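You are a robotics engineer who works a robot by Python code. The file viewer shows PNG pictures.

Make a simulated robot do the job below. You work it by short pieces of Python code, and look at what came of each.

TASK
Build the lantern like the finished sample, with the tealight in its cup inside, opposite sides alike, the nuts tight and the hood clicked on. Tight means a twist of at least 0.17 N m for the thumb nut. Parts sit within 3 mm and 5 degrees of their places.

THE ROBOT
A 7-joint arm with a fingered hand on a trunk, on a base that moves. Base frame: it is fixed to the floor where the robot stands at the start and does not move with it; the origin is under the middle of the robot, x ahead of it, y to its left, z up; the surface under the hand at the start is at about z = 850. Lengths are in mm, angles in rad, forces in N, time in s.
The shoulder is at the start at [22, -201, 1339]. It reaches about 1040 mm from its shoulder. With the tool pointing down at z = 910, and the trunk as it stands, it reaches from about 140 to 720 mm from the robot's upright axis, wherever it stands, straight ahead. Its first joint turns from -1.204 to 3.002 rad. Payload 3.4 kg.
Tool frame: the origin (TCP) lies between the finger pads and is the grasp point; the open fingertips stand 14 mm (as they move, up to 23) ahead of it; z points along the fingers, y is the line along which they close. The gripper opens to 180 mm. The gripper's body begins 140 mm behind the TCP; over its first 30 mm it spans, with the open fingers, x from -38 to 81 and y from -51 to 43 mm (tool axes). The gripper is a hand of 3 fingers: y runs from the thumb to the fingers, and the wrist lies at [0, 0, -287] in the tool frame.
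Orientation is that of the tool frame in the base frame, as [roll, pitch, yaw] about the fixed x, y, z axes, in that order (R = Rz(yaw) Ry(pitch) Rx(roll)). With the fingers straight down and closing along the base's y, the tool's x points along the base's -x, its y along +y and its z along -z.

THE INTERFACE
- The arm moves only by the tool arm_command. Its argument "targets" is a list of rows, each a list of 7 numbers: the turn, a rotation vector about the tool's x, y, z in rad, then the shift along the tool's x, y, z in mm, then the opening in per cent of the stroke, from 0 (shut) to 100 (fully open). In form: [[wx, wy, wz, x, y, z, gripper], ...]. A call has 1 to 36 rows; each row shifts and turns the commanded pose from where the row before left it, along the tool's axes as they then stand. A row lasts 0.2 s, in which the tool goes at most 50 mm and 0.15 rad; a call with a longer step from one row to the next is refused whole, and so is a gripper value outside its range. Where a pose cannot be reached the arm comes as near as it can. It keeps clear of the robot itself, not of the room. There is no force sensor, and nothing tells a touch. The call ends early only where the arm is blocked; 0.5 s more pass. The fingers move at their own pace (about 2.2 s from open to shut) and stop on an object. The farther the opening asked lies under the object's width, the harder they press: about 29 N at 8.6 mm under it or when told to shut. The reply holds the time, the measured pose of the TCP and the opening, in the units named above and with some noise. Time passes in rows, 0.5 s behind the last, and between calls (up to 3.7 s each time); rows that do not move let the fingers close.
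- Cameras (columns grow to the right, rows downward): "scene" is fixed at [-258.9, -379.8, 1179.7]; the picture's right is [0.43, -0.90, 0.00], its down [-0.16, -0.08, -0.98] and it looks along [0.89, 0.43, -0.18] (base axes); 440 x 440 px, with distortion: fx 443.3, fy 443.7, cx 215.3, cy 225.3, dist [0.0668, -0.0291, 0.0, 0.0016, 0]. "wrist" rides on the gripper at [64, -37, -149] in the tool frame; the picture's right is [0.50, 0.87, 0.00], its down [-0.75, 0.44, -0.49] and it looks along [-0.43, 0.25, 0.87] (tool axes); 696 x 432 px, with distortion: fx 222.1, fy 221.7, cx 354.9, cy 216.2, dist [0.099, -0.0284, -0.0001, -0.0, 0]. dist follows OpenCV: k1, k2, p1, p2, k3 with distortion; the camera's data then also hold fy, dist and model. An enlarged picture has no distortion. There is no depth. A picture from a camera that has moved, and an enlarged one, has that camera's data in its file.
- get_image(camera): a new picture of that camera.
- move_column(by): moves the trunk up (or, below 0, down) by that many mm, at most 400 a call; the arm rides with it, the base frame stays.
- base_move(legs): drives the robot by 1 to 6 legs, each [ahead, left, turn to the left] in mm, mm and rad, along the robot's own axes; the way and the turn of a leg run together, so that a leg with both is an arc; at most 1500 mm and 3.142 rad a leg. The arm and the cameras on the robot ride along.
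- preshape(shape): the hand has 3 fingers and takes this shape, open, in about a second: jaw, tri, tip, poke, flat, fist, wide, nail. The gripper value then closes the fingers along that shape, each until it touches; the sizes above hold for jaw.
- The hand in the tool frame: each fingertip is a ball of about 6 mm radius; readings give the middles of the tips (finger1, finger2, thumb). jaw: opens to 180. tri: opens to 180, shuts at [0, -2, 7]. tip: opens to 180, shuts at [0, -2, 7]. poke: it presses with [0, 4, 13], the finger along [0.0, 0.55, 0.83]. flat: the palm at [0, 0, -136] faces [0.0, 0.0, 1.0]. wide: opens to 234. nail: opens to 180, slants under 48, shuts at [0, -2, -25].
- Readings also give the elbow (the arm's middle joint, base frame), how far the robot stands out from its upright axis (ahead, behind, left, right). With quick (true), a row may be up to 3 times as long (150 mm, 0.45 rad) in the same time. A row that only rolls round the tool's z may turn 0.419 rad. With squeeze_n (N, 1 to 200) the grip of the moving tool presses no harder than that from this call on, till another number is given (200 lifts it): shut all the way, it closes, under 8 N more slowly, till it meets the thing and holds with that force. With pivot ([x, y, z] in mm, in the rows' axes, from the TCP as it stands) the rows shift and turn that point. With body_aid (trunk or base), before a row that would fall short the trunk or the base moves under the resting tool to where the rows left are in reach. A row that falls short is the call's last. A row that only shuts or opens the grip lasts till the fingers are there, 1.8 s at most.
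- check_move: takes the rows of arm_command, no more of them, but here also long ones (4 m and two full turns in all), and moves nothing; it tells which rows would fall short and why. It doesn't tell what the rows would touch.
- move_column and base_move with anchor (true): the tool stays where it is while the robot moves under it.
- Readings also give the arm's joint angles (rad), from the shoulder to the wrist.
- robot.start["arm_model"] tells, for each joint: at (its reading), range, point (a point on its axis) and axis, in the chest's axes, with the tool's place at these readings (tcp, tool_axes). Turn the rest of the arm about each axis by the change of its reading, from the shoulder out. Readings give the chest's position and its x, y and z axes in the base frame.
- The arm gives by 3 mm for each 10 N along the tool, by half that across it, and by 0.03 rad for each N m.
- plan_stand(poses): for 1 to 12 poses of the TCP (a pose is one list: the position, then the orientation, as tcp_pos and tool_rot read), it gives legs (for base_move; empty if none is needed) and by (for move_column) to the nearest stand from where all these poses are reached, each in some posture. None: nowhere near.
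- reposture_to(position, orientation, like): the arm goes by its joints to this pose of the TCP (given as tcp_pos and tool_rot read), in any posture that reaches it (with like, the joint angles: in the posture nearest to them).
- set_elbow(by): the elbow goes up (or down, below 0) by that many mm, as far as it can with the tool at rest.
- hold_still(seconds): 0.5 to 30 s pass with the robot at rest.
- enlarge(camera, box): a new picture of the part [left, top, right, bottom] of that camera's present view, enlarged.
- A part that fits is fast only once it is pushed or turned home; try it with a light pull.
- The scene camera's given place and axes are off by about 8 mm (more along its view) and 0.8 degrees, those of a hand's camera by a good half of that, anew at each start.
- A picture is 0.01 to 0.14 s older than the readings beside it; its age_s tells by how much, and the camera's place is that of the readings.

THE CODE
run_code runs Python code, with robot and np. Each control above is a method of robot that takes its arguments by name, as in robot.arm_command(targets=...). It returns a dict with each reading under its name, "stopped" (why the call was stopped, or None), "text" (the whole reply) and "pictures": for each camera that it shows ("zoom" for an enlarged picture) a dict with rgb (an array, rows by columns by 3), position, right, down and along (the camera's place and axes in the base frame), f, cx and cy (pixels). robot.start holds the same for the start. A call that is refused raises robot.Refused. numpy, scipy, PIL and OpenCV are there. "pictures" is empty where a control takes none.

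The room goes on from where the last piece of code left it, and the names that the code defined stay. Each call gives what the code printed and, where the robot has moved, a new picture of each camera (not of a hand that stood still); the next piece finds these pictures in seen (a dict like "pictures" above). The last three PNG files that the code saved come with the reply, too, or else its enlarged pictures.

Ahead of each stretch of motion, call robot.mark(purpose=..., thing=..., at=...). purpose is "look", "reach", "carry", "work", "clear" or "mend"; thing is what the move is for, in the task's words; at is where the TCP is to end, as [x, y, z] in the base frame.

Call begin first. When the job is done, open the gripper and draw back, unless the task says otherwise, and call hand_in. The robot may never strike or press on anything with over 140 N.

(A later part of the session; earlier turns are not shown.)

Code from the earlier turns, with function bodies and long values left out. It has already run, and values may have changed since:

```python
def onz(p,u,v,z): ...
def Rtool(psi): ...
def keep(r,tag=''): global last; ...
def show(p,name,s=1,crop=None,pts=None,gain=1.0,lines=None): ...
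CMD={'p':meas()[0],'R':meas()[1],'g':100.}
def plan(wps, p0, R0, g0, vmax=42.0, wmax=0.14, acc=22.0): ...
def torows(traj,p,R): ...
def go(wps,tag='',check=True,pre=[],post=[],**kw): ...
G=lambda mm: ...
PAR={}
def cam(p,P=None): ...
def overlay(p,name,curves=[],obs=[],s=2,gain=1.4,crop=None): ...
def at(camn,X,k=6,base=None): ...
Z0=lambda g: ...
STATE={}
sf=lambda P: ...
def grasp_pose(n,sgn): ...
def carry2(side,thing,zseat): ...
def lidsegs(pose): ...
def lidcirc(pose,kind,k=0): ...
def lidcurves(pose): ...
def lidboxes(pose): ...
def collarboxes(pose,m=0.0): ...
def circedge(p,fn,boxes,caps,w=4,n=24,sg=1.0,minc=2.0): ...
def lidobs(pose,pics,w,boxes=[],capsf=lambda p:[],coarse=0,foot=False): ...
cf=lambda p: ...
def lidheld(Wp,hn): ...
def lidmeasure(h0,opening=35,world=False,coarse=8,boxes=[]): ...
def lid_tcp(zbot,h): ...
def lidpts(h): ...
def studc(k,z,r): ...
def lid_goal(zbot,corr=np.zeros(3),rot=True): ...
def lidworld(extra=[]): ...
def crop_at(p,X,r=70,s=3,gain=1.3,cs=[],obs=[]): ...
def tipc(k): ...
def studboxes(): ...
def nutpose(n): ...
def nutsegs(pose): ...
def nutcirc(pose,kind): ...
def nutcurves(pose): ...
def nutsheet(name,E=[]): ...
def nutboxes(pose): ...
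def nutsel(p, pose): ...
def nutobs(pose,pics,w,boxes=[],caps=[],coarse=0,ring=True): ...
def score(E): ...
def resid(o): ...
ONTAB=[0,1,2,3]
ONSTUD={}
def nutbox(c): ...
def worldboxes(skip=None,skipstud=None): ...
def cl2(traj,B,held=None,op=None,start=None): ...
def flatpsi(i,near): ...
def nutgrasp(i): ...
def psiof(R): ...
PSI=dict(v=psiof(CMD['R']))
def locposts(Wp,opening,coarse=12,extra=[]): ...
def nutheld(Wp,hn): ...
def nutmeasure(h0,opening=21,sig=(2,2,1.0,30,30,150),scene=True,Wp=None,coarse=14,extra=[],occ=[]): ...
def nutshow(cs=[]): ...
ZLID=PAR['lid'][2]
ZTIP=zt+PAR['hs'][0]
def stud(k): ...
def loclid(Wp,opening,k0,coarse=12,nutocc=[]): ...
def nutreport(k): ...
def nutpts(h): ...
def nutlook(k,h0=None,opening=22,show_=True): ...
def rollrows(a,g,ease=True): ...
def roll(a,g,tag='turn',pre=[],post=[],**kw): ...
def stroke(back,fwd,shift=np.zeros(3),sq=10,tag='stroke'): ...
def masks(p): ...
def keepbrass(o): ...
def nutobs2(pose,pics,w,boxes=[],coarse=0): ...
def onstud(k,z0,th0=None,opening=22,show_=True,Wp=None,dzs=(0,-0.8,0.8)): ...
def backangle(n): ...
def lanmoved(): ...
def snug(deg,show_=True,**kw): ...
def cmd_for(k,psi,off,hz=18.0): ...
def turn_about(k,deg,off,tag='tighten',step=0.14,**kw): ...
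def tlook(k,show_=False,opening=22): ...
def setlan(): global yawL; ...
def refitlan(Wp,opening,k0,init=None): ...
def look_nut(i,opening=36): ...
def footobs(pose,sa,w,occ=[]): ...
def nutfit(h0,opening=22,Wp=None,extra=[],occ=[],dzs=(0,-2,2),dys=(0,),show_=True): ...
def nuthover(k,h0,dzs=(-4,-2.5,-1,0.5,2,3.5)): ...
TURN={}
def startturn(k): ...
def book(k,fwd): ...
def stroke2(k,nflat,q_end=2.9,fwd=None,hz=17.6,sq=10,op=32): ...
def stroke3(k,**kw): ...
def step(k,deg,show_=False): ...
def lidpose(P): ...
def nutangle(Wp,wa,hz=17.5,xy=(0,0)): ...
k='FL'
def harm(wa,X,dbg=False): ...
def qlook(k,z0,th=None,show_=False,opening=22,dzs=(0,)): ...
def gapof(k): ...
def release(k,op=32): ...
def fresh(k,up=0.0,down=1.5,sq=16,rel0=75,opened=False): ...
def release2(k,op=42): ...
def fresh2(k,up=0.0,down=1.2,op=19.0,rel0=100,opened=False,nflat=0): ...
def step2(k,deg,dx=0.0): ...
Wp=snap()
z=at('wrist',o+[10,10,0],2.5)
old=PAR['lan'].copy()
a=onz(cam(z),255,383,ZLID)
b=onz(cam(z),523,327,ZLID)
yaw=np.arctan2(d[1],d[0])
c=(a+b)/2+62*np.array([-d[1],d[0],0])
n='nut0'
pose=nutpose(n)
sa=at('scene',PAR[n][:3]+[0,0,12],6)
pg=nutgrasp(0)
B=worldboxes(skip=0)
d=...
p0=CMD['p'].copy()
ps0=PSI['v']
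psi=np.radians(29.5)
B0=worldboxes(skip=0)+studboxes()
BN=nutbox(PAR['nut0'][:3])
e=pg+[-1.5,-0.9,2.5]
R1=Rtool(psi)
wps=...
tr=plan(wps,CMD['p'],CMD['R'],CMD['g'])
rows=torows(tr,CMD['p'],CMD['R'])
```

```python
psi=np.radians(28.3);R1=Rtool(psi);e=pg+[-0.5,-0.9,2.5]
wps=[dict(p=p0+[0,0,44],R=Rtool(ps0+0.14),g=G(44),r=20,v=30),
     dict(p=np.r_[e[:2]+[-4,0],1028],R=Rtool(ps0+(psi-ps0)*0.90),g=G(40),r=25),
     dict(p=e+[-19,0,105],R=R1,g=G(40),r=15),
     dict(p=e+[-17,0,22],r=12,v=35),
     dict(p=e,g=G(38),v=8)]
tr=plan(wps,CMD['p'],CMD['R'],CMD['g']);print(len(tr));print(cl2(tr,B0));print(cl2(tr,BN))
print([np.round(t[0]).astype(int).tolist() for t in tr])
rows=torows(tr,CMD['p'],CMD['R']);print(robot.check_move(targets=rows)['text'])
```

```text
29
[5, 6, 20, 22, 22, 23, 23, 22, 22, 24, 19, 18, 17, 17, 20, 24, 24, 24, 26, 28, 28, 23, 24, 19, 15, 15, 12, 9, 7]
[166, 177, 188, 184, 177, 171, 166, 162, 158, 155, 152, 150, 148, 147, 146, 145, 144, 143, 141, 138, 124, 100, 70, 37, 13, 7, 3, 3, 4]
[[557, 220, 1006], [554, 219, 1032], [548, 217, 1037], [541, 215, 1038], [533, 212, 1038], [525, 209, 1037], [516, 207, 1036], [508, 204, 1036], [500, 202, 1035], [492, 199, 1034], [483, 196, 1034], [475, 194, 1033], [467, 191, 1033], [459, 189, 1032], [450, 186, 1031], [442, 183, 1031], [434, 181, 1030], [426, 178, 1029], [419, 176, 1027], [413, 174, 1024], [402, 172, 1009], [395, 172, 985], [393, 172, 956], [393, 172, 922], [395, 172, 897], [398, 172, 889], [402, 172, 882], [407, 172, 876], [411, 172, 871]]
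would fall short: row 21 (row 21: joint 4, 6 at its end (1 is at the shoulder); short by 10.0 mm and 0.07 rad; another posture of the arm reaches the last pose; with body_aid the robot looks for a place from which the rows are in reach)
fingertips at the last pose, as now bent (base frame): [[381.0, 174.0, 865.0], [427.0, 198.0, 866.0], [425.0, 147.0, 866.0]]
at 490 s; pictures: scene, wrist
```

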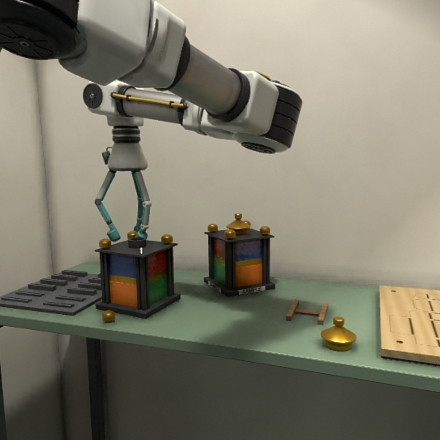

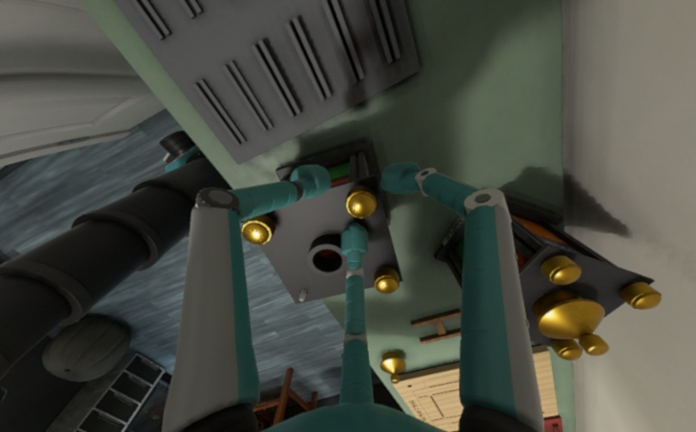

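```python
wps=[dict(p=p0+[0,0,44],R=Rtool(ps0+0.14),g=G(44),r=20,v=30),
     dict(p=np.r_[e[:2]+[-2,27],1032],R=Rtool(ps0+(psi-ps0)*0.88),g=G(40),r=25),
     dict(p=e+[-17,26,110],R=R1,g=G(40),r=20),
     dict(p=e+[-17,0,35],r=12,v=35),
     dict(p=e+[-14,0,18],r=6,v=20),
     dict(p=e,g=G(38),v=8)]
tr=plan(wps,CMD['p'],CMD['R'],CMD['g']);print(len(tr));print(cl2(tr,B0));print(cl2(tr,BN))
print([np.round(t[0]).astype(int).tolist() for t in tr])
rows=torows(tr,CMD['p'],CMD['R']);print(robot.check_move(targets=rows)['text'])
```

```text
29
[5, 6, 20, 23, 23, 24, 23, 22, 21, 22, 22, 20, 20, 20, 19, 18, 18, 18, 19, 21, 24, 26, 24, 20, 15, 14, 12, 9, 7]
[166, 177, 189, 184, 179, 173, 168, 164, 160, 157, 155, 153, 151, 150, 148, 148, 147, 146, 143, 138, 122, 102, 75, 43, 20, 7, 4, 3, 4]
[[557, 220, 1006], [553, 219, 1032], [547, 218, 1037], [541, 217, 1038], [533, 216, 1038], [524, 215, 1038], [516, 214, 1037], [508, 213, 1037], [499, 212, 1036], [491, 211, 1036], [483, 209, 1036], [474, 208, 1035], [466, 207, 1035], [458, 206, 1034], [449, 205, 1034], [441, 204, 1034], [433, 203, 1033], [425, 201, 1032], [418, 201, 1029], [411, 200, 1024], [402, 199, 1008], [397, 198, 989], [394, 191, 961], [394, 180, 929], [395, 173, 904], [398, 172, 889], [402, 172, 882], [407, 172, 876], [411, 172, 871]]
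every row is in reach
fingertips at the last pose, as now bent (base frame): [[381.0, 174.0, 865.0], [427.0, 198.0, 866.0], [425.0, 147.0, 866.0]]
at 490 s; pictures: scene, wrist
```

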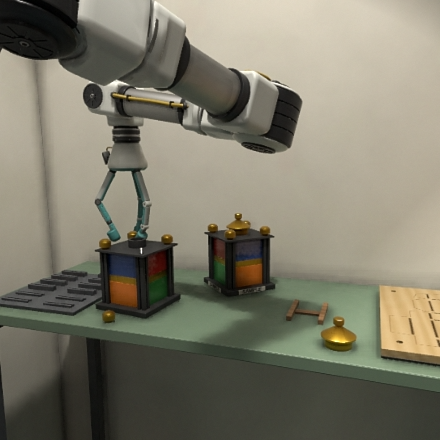

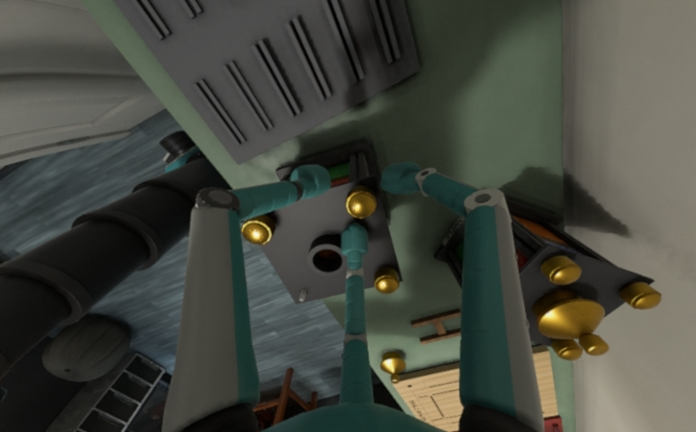

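```python
robot.mark(purpose='reach',thing='thumb nut',at=list(map(float,e)))
w2=wps[:4]+[dict(p=e+[-13,0,20],v=20)]
go(w2,'reach nut0');PSI['v']=psi
look_nut(0,40)
```

```text
t 495.7 tcp [398.6 171.9 892.9] err [ 0.56 -0.38  1.77] rot err mrad [3.64 0.82 0.67] open 40.9 stopped None q [1.145, 0.752, -1.691, 2.421, 1.051, -1.543, -0.173]
pose [0.42 0.43 0.66 0.06 0.56 0.16] [411.03 172.95 851.    -0.     0.   310.65] [(76, 0.36), (60, 0.3), (65, 0.32), (37, 0.3), (74, 0.33)] tool err [-0.04 -0.35  1.16] to go [ 13.03   1.02 -23.8 ] rel 335.80475285606377
at 496 s; pictures: scene, wrist, a.png, b.png
```

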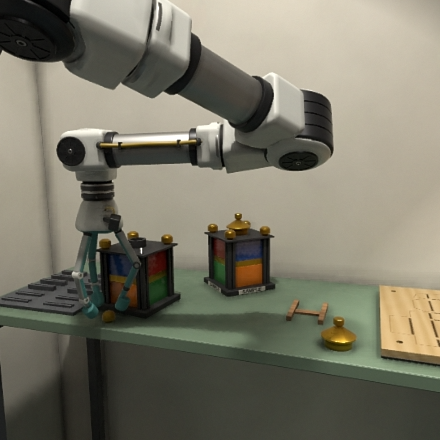

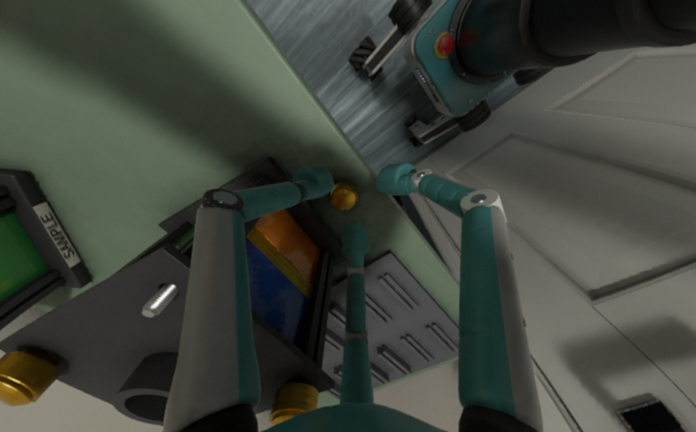

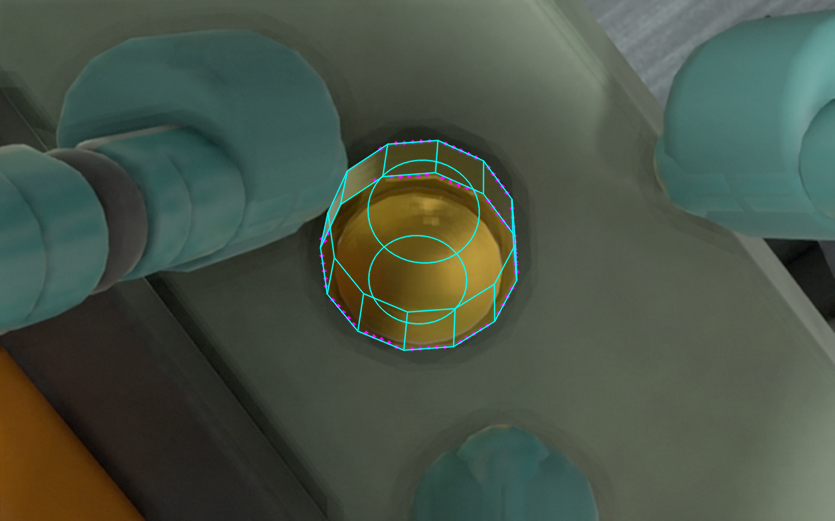

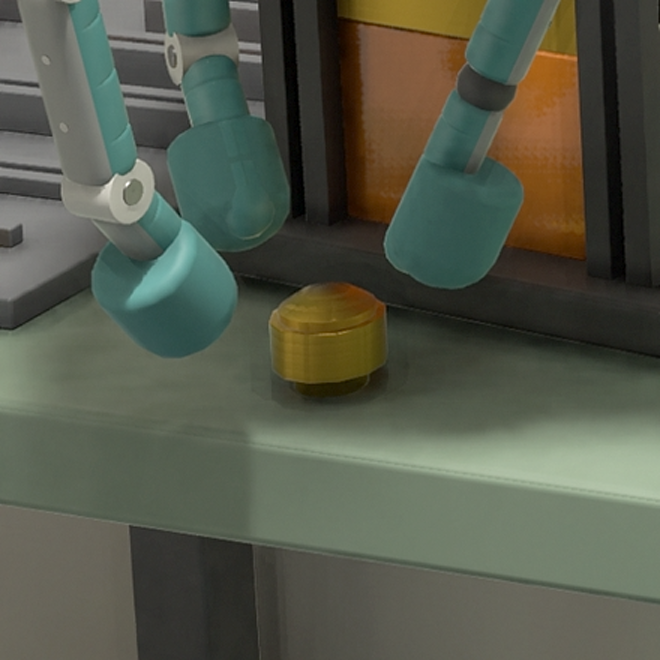

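```python
d=STATE['dgrasp'];p0=CMD['p'].copy();B0=worldboxes(skip=0);BN=nutbox(PAR['nut0'][:3])
w3=[dict(p=p0+[d[0]-3,d[1],-12],g=G(39),r=5,v=12),dict(p=p0+d+[0.2,0,0],g=G(34),v=6)]
tr=plan(w3,CMD['p'],CMD['R'],CMD['g']);print(cl2(tr,B0),cl2(tr,BN))
assert min(cl2(tr,B0))>=4 and min(cl2(tr,BN))>=1
go(w3,'grip nut0',post=[Z0(0)],squeeze_n=10);print(last['fingertips'])
h=nutfit([0,0,17,0,0,300],dzs=(-1.2,-0.4,0.4));lanmoved()
```

```text
[11, 8, 8, 7] [5, 4, 4, 4]
t 498.0 tcp [411.1 172.8 870.4] err [-0.17 -0.5   3.07] rot err mrad [3.64 0.82 0.67] open 20.7 stopped None q [1.117, 0.744, -1.709, 2.356, 1.011, -1.506, -0.213]
[[15.2, 8.6, 7.5], [-13.8, 8.3, 7.2], [0.6, -15.2, 7.1]]
nut in hand [  0.19   0.57  17.4    0.98   0.36 359.41] score 92 [(71, 0.26), (12, 0.55), (11, 0.21)]
lantern moved [-0.31 -0.19 -0.01] [(164, 0.26), (232, 0.24), (168, 0.21)]
at 498 s; pictures: scene, wrist, a.png
```

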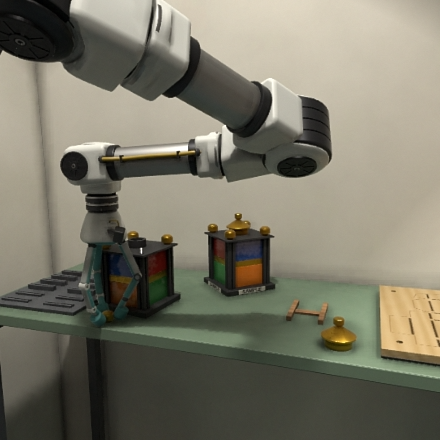

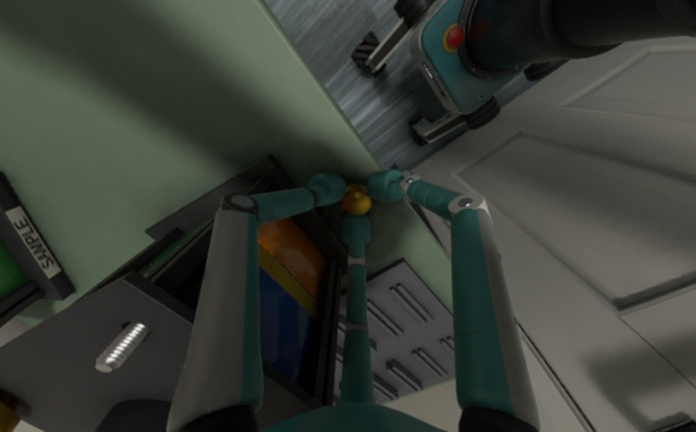

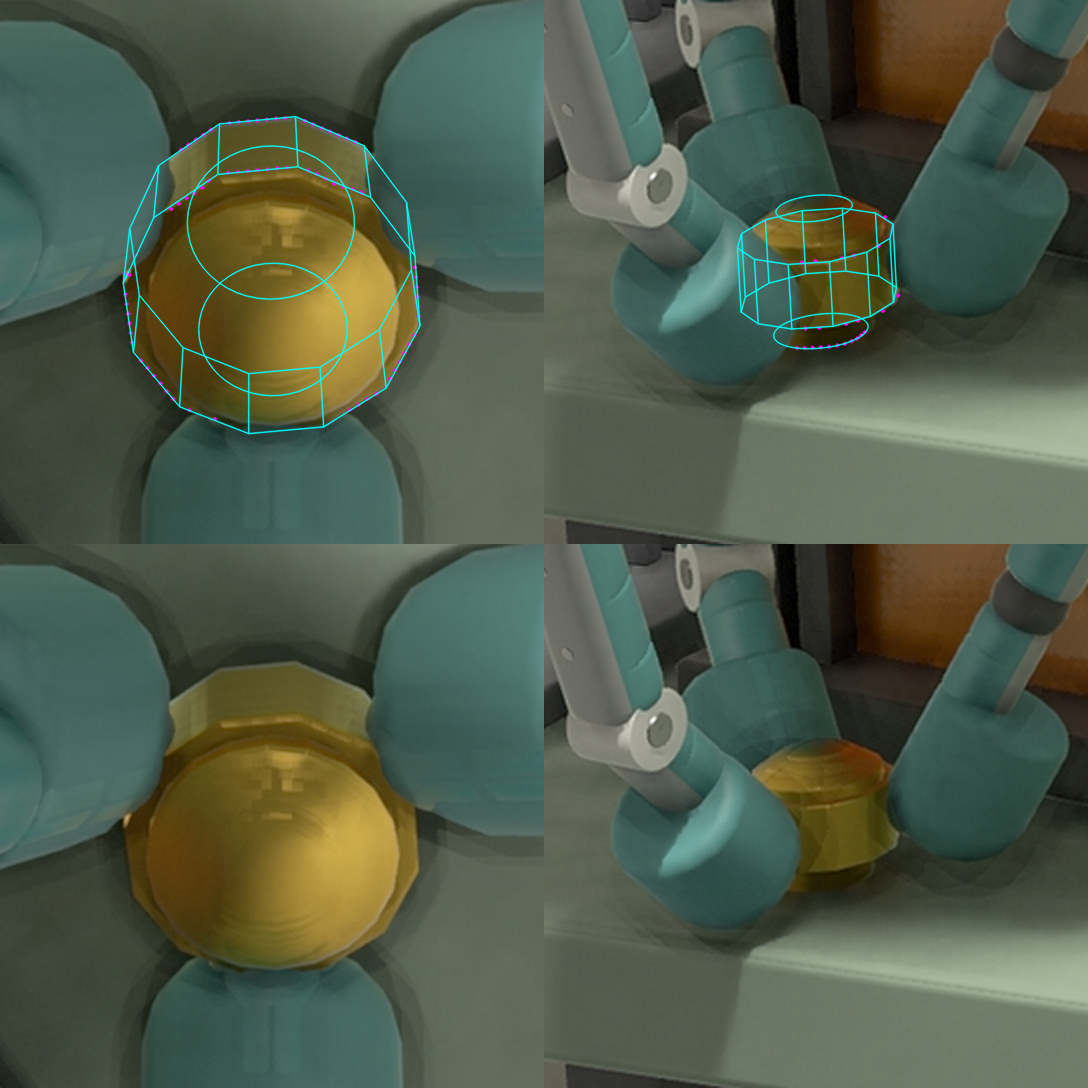

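```python
ONTAB.remove(0);k='NR';p0=CMD['p'].copy();ps0=PSI['v'];psi=np.radians(125)
R1=Rtool(psi);e=stud(k)+[0,0,ZTIP+23.5]-R1@np.r_[h[:2],0]-[-0.6,0.4,1.5]
wps=[dict(p=p0+[-1,0,5],v=7,r=3),
     dict(p=p0+[-13,2,24],v=18,r=10),
     dict(p=p0+[-12,22,95],r=20,v=35),
     dict(p=np.array([412,198,1030.]),R=Rtool(ps0+(psi-ps0)*0.22),r=22),
     dict(p=e+[0,0,20],R=Rtool(ps0+(psi-ps0)*0.90),r=12),
     dict(p=e,R=R1,v=14)]
tr=plan(wps,CMD['p'],CMD['R'],0);print(len(tr),cl2(tr,worldboxes()+studboxes(),held=nutpts(h),op=24))
print([np.round(t[0]).astype(int).tolist() for t in tr])
rows=torows(tr,CMD['p'],CMD['R']);print(robot.check_move(targets=rows)['text'])
```

```text
18 [8, 10, 12, 14, 20, 27, 30, 36, 37, 37, 35, 33, 29, 24, 22, 17, 6, 2]
[[410, 173, 873], [402, 175, 886], [398, 180, 908], [399, 189, 940], [401, 195, 970], [405, 197, 995], [411, 196, 1019], [417, 191, 1028], [423, 184, 1030], [429, 176, 1031], [435, 168, 1032], [442, 160, 1032], [448, 152, 1032], [455, 143, 1033], [461, 135, 1033], [465, 130, 1029], [466, 128, 1018], [466, 128, 1014]]
every row is in reach
fingertips at the last pose, as now bent (base frame): [[467.0, 111.0, 1008.0], [451.0, 135.0, 1008.0], [478.0, 137.0, 1008.0]]
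at 498 s; pictures: scene, wrist
```

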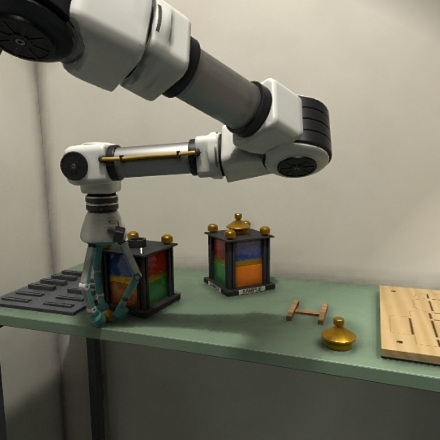

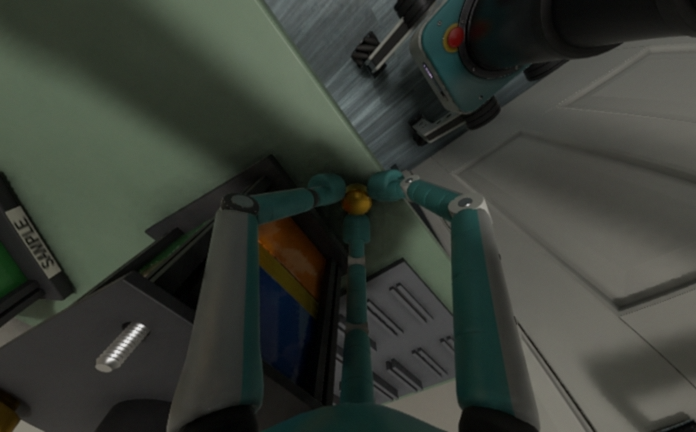

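```python
robot.mark(purpose='carry',thing='thumb nut',at=list(map(float,e)))
go(wps,'carry nut0',squeeze_n=13);PSI['v']=psi;print(last['fingertips'])
TILTS=12;h=nuthover(k,h,dzs=(-2.5,-1.5,-0.7,0,1))
```

```text
t 502.1 tcp [ 466.8  128.3 1014.9] err [ 0.4  -0.19  1.33] rot err mrad [ 4.52 -1.22  0.93] open 20.3 stopped None q [1.379, 0.897, -1.48, 2.419, 1.438, -1.62, -2.042]
[[15.2, 8.0, 7.3], [-13.8, 8.3, 7.2], [0.6, -15.2, 7.1]]
loc [-0.26  1.21  0.02 -0.07 -0.14  0.04] tool err [-0.13 -1.06  1.75] [ 3.14 -3.53  2.49] n 191 med 0.31
nut in hand [ -0.08   0.75  18.37 -11.4   14.86 362.08] score 86 [(52, 0.44), (12, 0.5), (15, 0.11), (10, 0.43)]
nut foot vs stud [ 0.24 -1.27] over tip 5.38 over lid 16.52 tilt [-2.76 15.58] | tcp vs stud [ 0.83 -0.97] z over lid 34.89
at 502 s; pictures: scene, wrist, a.png
```

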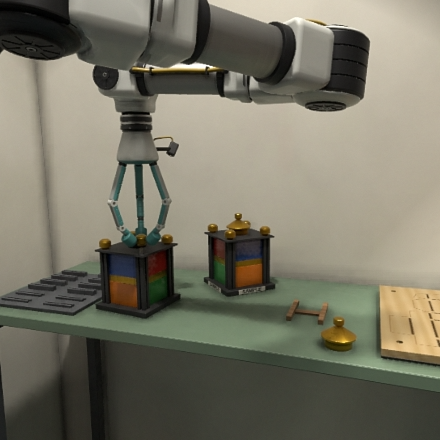

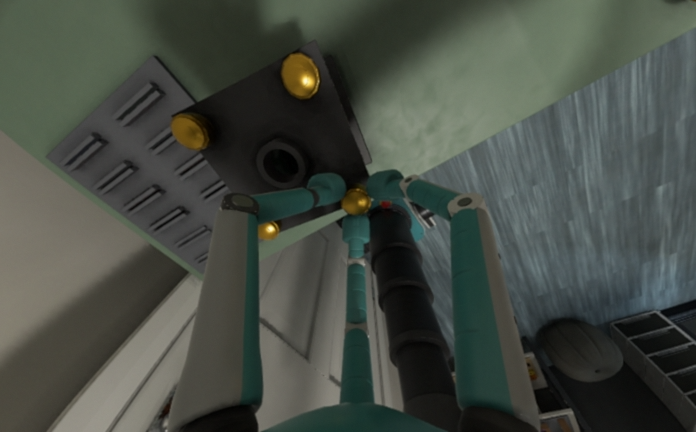

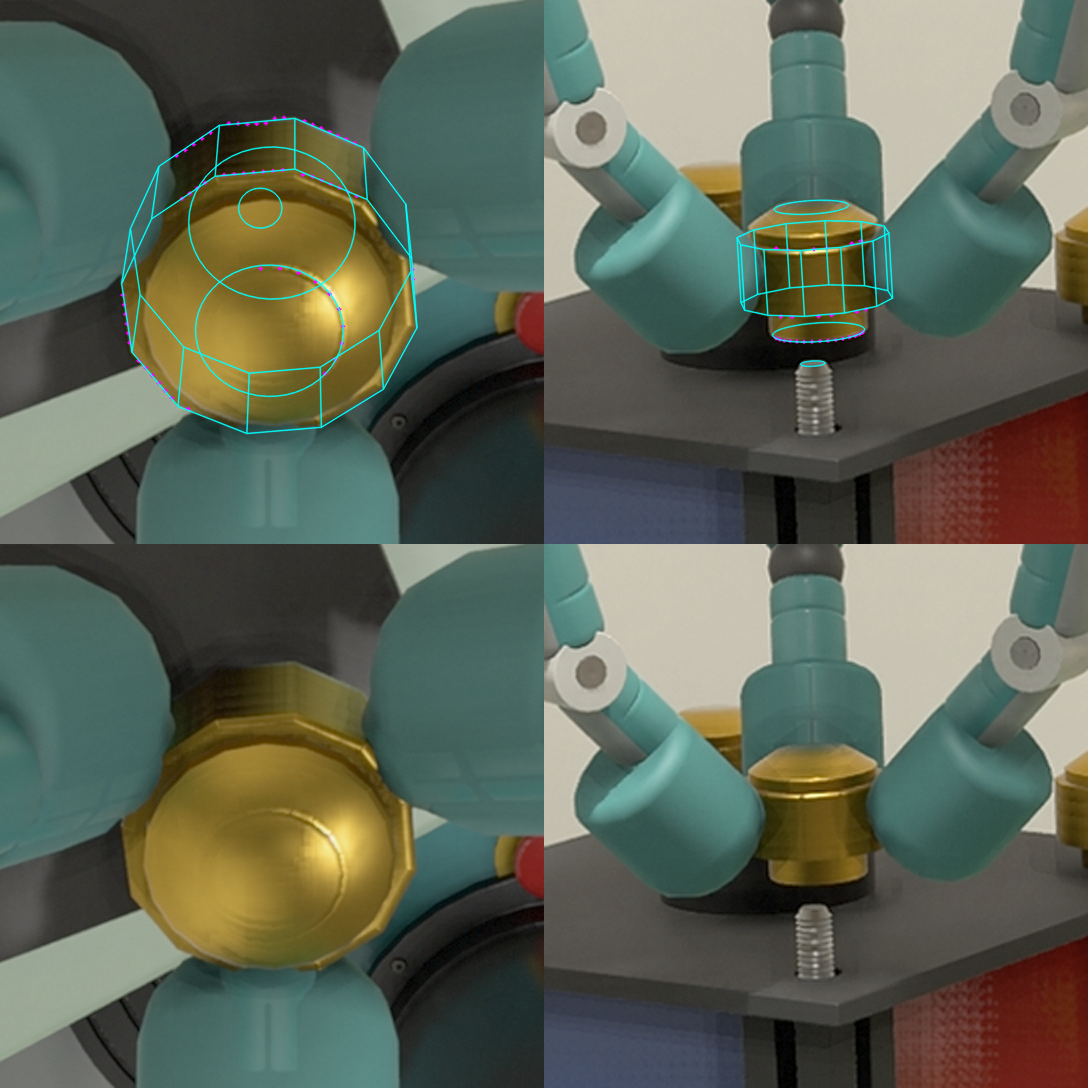

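```python
p0=CMD['p'].copy()
go([dict(p=p0+[-0.25,1.2,-3.0],v=4),dict(p=p0+[-0.25,1.2,-8.4],v=3.5)],'nut on stud')
h=nuthover(k,h,dzs=(-2,-1,0,1))
```

```text
t 503.1 tcp [ 466.6  129.  1007.8] err [ 0.45 -0.69  2.63] rot err mrad [ 3.7  -1.79  0.93] open 20.3 stopped None q [1.365, 0.892, -1.492, 2.416, 1.414, -1.613, -2.04]
loc [-0.42  1.53 -0.33  0.26 -0.53 -0.05] tool err [-0.26 -0.86  2.48] [ 1.45 -3.2   2.66] n 162 med 0.29
nut in hand [  0.1    0.57  18.36  -6.66  28.14 384.06] score 91 [(58, 0.33), (12, 0.65), (15, 0.2), (11, 0.42)]
nut foot vs stud [0.1  0.06] over tip -2.33 over lid 8.81 tilt [-14.07  25.22] | tcp vs stud [0.45 0.43] z over lid 27.17
at 503 s; pictures: scene, wrist, a.png
```

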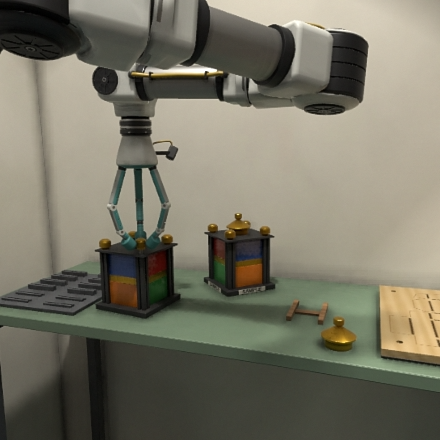

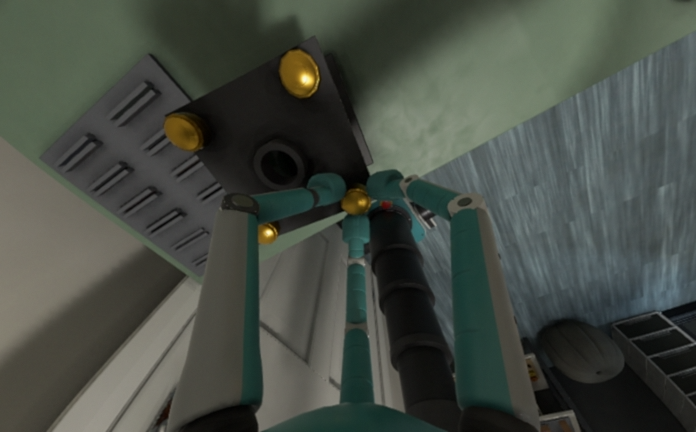

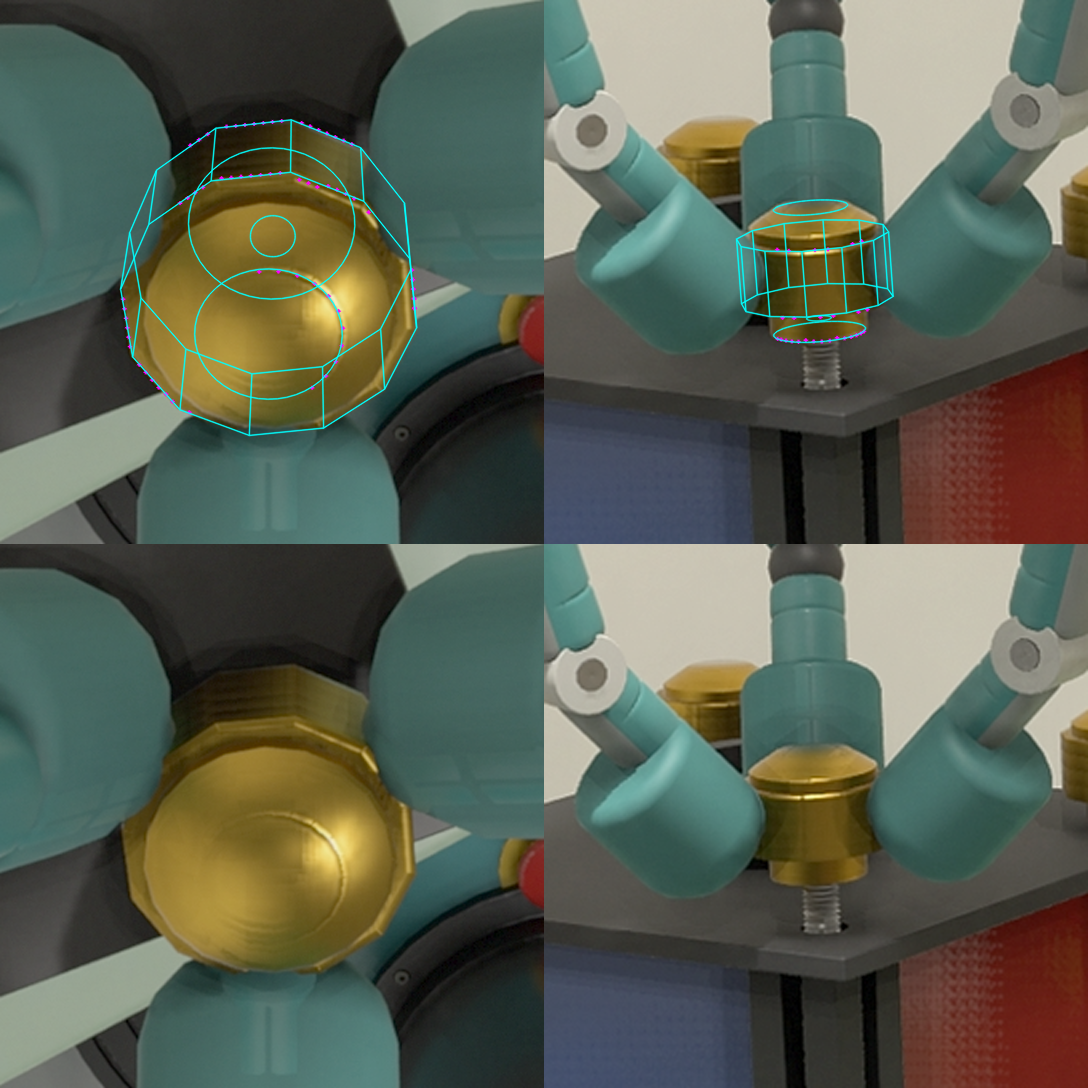

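```python
go([dict(p=CMD['p']+[-0.2,-0.3,-6.1],v=3.2)],'nut on stud')
qlook(k,4.0,show_=True);print({q:STATE[q] for q in('gap','rel','hz','off','twist','q')})
```

```text
t 504.3 tcp [ 465.4  128.7 1001.9] err [-0.55 -0.69  2.83] rot err mrad [ 3.7  -1.79  0.93] open 20.6 stopped None q [1.372, 0.892, -1.517, 2.414, 1.401, -1.597, -2.039]
{'gap': np.float64(3.941925597598811), 'rel': np.float64(354.73438373524004), 'hz': np.float64(18.018793602492565), 'off': array([0.38, 0.48]), 'twist': np.float64(0.6915458578939103), 'q': np.float32(0.45512608)}
at 504 s; pictures: scene, wrist, a.png
```

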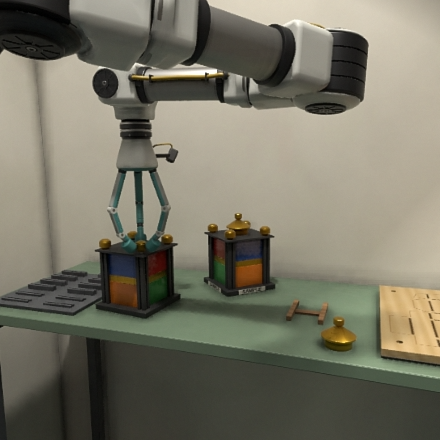

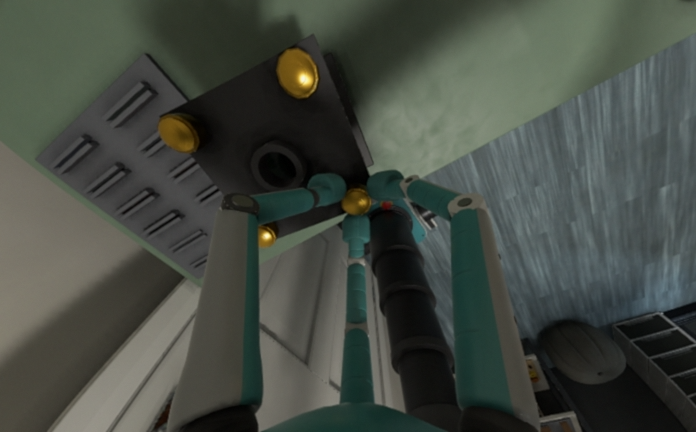

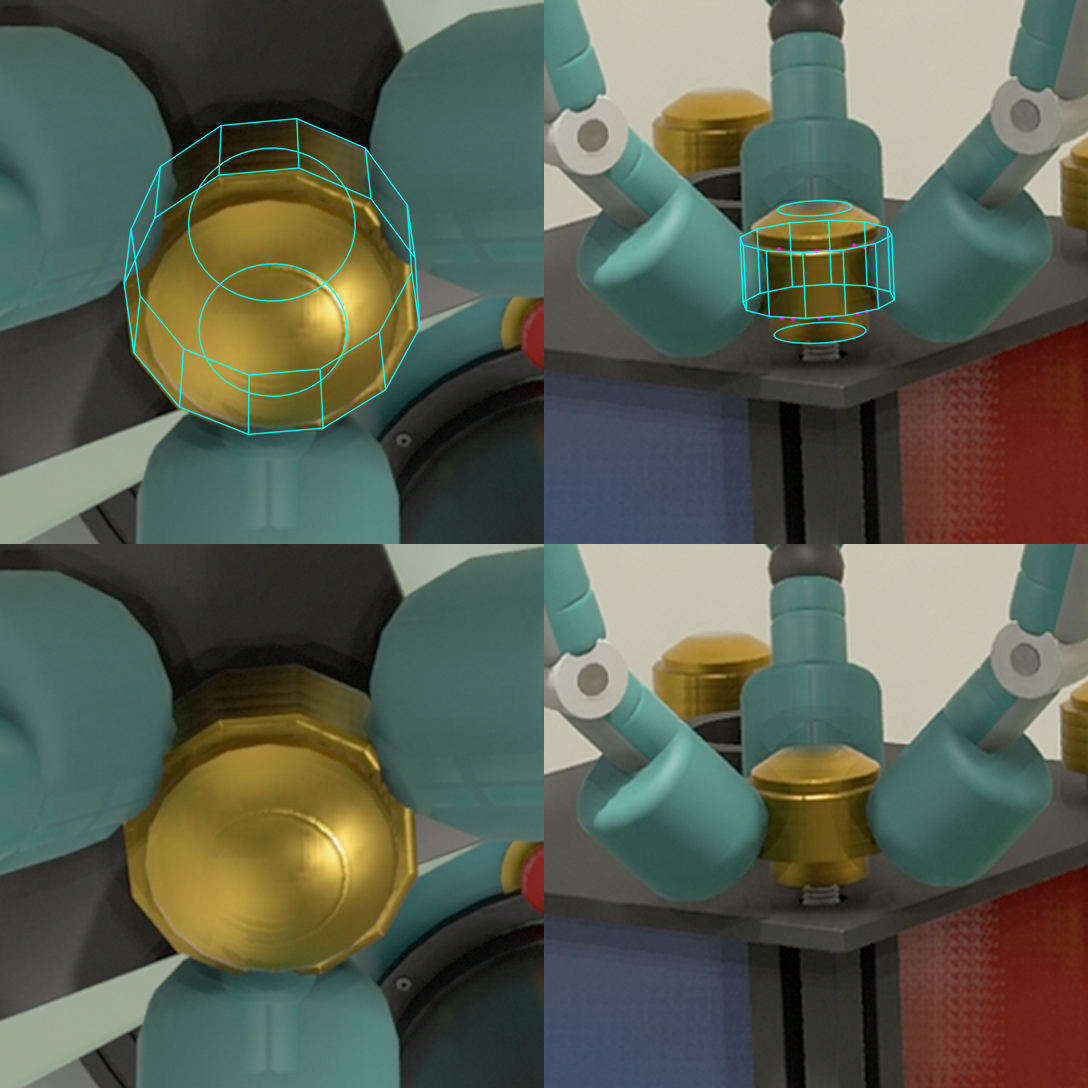

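```python
startturn(k)
robot.mark(purpose='work',thing='thumb nut',at=list(map(float,CMD['p'])))
roll(np.radians(285),0,squeeze_n=10);qlook(k,3.2,show_=True);book(k,285)
o,R=lidpose(PAR);print(cam(STATE['W'])['position'],o)
z=at('wrist',o+[0,0,-20],6);show(z,'b.png',1.5,gain=2.0)
```

```text
t 507.8 tcp [ 465.1  128.5 1001.4] err [-0.85 -0.89  2.33] rot err mrad [-0.21 -1.14  3.93] open 20.6 stopped None q [1.18, 0.864, -1.302, 2.41, 1.368, -1.737, 2.909]
[[14.3, 7.9, 5.9], [-15.1, 8.1, 7.5], [0.3, -16.1, 6.8]] [0.175, -5.934]
>>> total 285 deg, slip 4 mrad, gap 3.20, rel 352, twist 6.9, hz 18.1 nut in tool [-0.74  0.49] err [ 0.02 -0.27  2.64] [(3, 0.64)]
[ 515.57  190.53 1161.16] [513.21 172.17 980.43]
at 508 s; pictures: scene, wrist, a.png, b.png
```

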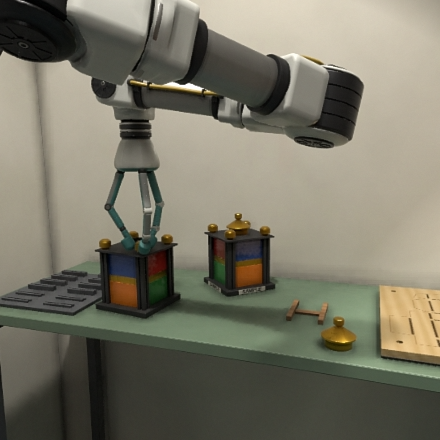

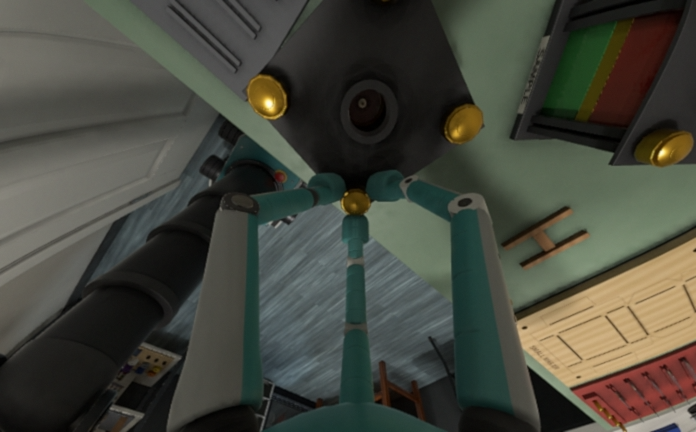

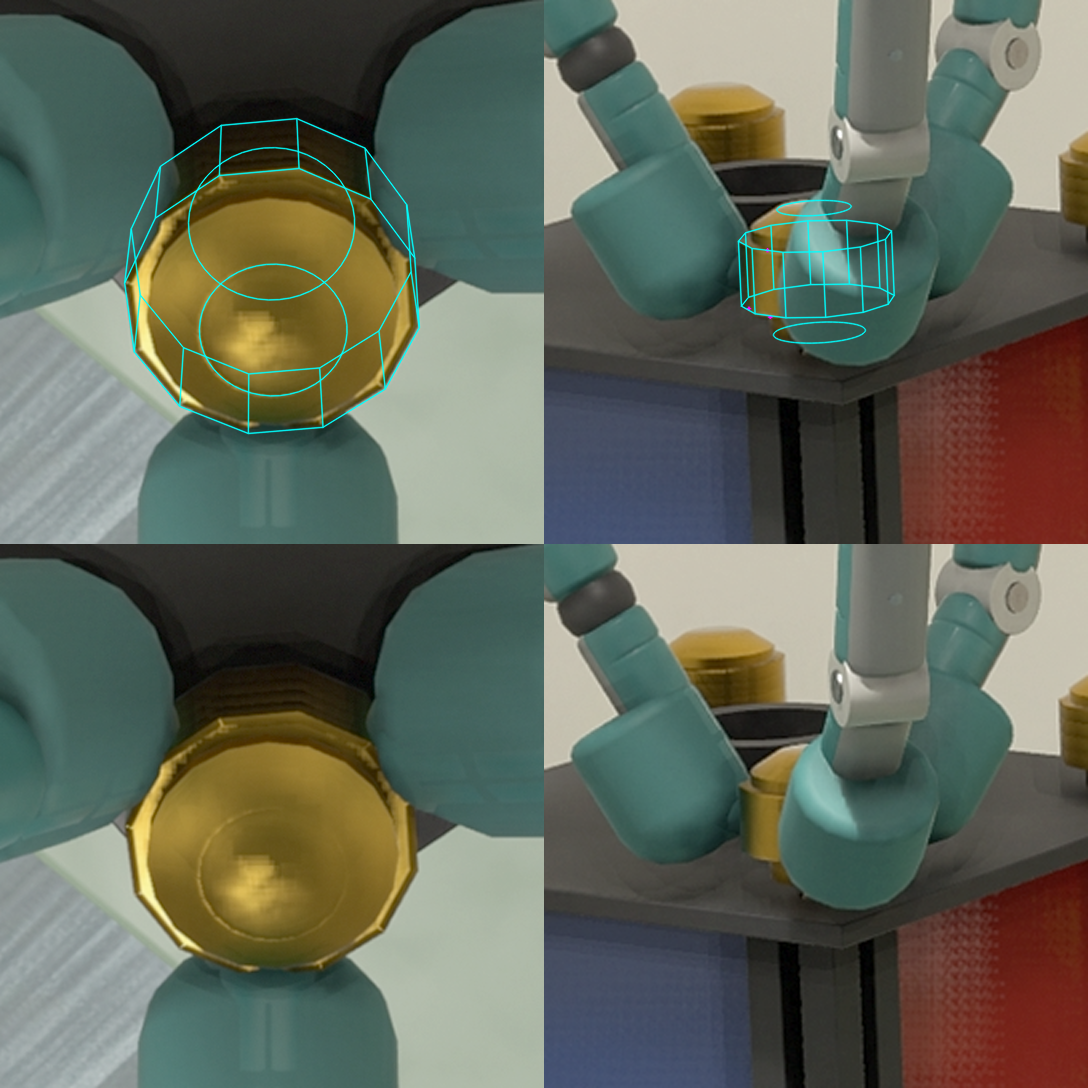

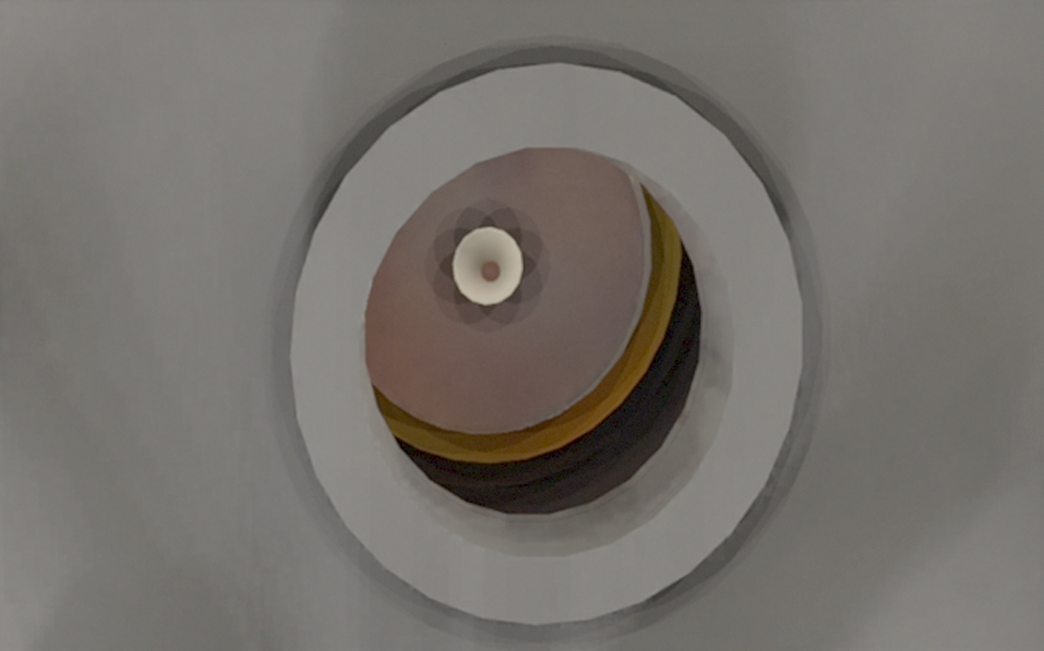

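```python
for zz in(878,885,892): print(zz,onz(cam(z),488/1.5-0.17,265/1.5-0.17,zz)[:2]-PAR['lan'][:2])
release(k);stroke3(k,q_end=2.88)
assert TURN[k]['log'][-1][1]<130 and not last['stopped']
release(k);stroke3(k,q_end=2.88);nutshow();lanmoved()
```

```text
878 [-0.31 -0.67]
885 [-0.24 -0.22]
892 [-0.16  0.24]
t 509.2 tcp [ 466.2  129.  1002.3] err [ 0.25 -0.39  3.23] rot err mrad [ 1.84 -0.39  3.93] open 32.1 stopped None q [1.18, 0.866, -1.302, 2.41, 1.368, -1.735, 2.908]
>>> spring-back 1.9 mrad (reading 0) = 0.06 N m lateral [-0.55 -0.29  0.08] [[19.0, 11.5, 6.7], [-20.0, 10.9, 7.2], [0.1, -22.4, 8.4]]
>>> total 285 deg, slip -3 mrad, gap 3.20, rel 351, twist 5.0, hz 18.0 nut in tool [-1.36  0.58] err [0.57 0.03 2.56] [(8, 0.27)]
t 516.6 tcp [465.1 130.3 998.2] err [-0.09  1.61 -0.17] rot err mrad [4.45 3.93 4.93] open 21.7 stopped None q [1.171, 0.867, -1.304, 2.41, 1.361, -1.73, 2.878]
back 307 fwd 305 [[14.2, 9.4, 7.1], [-14.3, 8.7, 7.0], [0.5, -16.0, 6.6]]
>>> total 585 deg, slip 81 mrad, gap 2.36, rel 318, twist 5.6, hz 16.1 nut in tool [-0.2   0.43] err [0.28 0.19 0.48] [(3, 0.49)]
t 517.9 tcp [465.2 128.9 999.5] err [0.01 0.21 1.13] rot err mrad [5.94 5.6  4.92] open 33.3 stopped None q [1.173, 0.867, -1.302, 2.41, 1.365, -1.73, 2.876]
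>>> spring-back -0.1 mrad (reading 0) = -0.00 N m lateral [ 0.68 -0.55 -1.  ] [[18.4, 10.8, 6.5], [-18.7, 10.7, 7.3], [-0.3, -21.7, 7.3]]
>>> total 585 deg, slip -3 mrad, gap 2.37, rel 315, twist 5.7, hz 17.0 nut in tool [0.23 1.19] err [-0.4   0.74  1.47] [(9, 0.25)]
t 525.5 tcp [466.6 128.2 999. ] err [0.95 0.23 0.37] rot err mrad [ 2.21 -1.28  1.94] open 23.9 stopped None q [1.175, 0.869, -1.306, 2.412, 1.36, -1.73, 2.885]
back 304 fwd 305 [[12.4, 8.9, 5.4], [-14.3, 7.9, 7.0], [-0.5, -17.1, 5.9]]
>>> total 888 deg, slip 34 mrad, gap 1.53, rel 276, twist 1.6, hz 17.7 nut in tool [-0.67 -0.97] err [ 0.76 -0.22  1.  ] [(4, 0.44)]
lantern moved [-0.15 -0.11 -0.56] [(174, 0.17), (242, 0.19), (174, 0.17)]
at 526 s; pictures: scene, wrist, a.png
```

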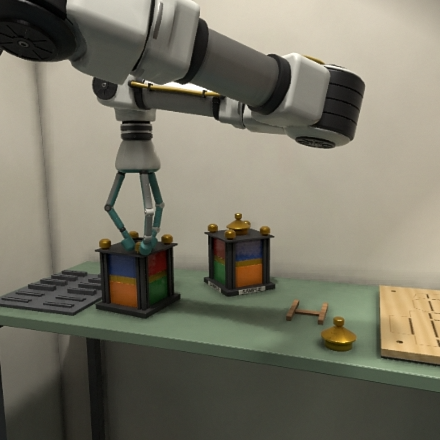

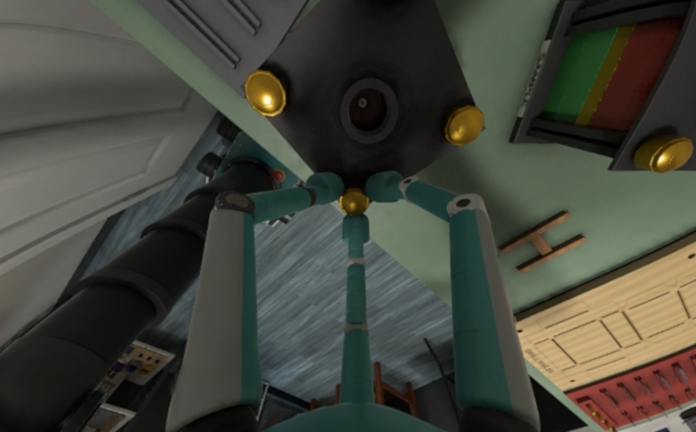

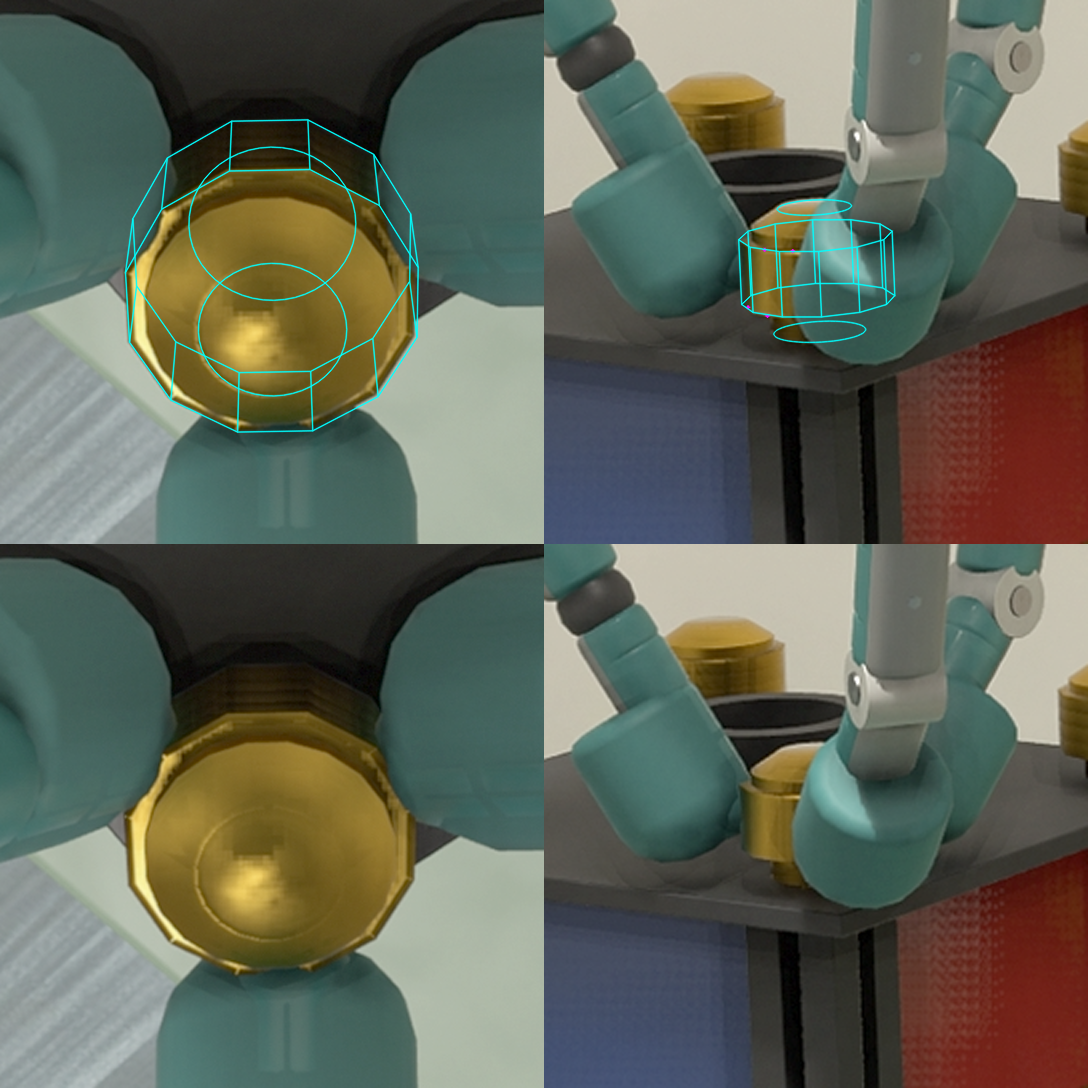

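```python
release(k);stroke3(k,q_end=2.88)
assert TURN[k]['log'][-1][1]<130 and not last['stopped']
release(k);nutshow();lanmoved()
```

```text
t 527.0 tcp [ 465.6  127.1 1000.4] err [-0.05 -0.87  1.77] rot err mrad [ 2.21 -1.28  3.94] open 31.0 stopped None q [1.175, 0.871, -1.306, 2.412, 1.361, -1.73, 2.883]
>>> spring-back -2.1 mrad (reading -2) = -0.07 N m lateral [ 0.59 -0.16 -0.19] [[19.2, 10.9, 7.1], [-18.2, 11.9, 7.5], [0.4, -22.6, 6.9]]
>>> total 888 deg, slip 0 mrad, gap 1.55, rel 274, twist 3.7, hz 17.9 nut in tool [-0.17 -0.6 ] err [ 0.17 -0.06  1.19] [(9, 0.37)]
t 535.4 tcp [465.9 126.8 999. ] err [ 0.52 -1.52  0.93] rot err mrad [ 3.18  4.47 -4.07] open 22.1 stopped None q [1.168, 0.871, -1.302, 2.41, 1.361, -1.73, 2.882]
back 332 fwd 332 [[14.1, 9.3, 6.8], [-12.1, 7.9, 7.1], [0.1, -16.5, 6.9]]
>>> total 1220 deg, slip 5 mrad, gap 0.61, rel 248, twist -2.4, hz 18.0 nut in tool [ 0.16 -0.72] err [ 0.18 -0.64  0.99] [(4, 0.33)]
t 537.0 tcp [465.1 127.5 999.8] err [-0.28 -0.82  1.73] rot err mrad [ 3.91  2.61 -4.07] open 32.9 stopped None q [1.169, 0.871, -1.302, 2.412, 1.361, -1.73, 2.883]
>>> spring-back -2.0 mrad (reading 0) = -0.07 N m lateral [ 0.39 -0.37 -0.85] [[19.2, 10.7, 7.2], [-20.1, 12.3, 6.4], [0.3, -22.4, 7.2]]
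>>> total 1220 deg, slip -3 mrad, gap 0.60, rel 242, twist -0.3, hz 18.9 nut in tool [ 0.39 -0.23] err [-0.22 -0.27  1.84] [(10, 0.26)]
lantern moved [-0.17 -0.13 -0.72] [(175, 0.19), (242, 0.21), (173, 0.18)]
at 537 s; pictures: scene, wrist, a.png
```

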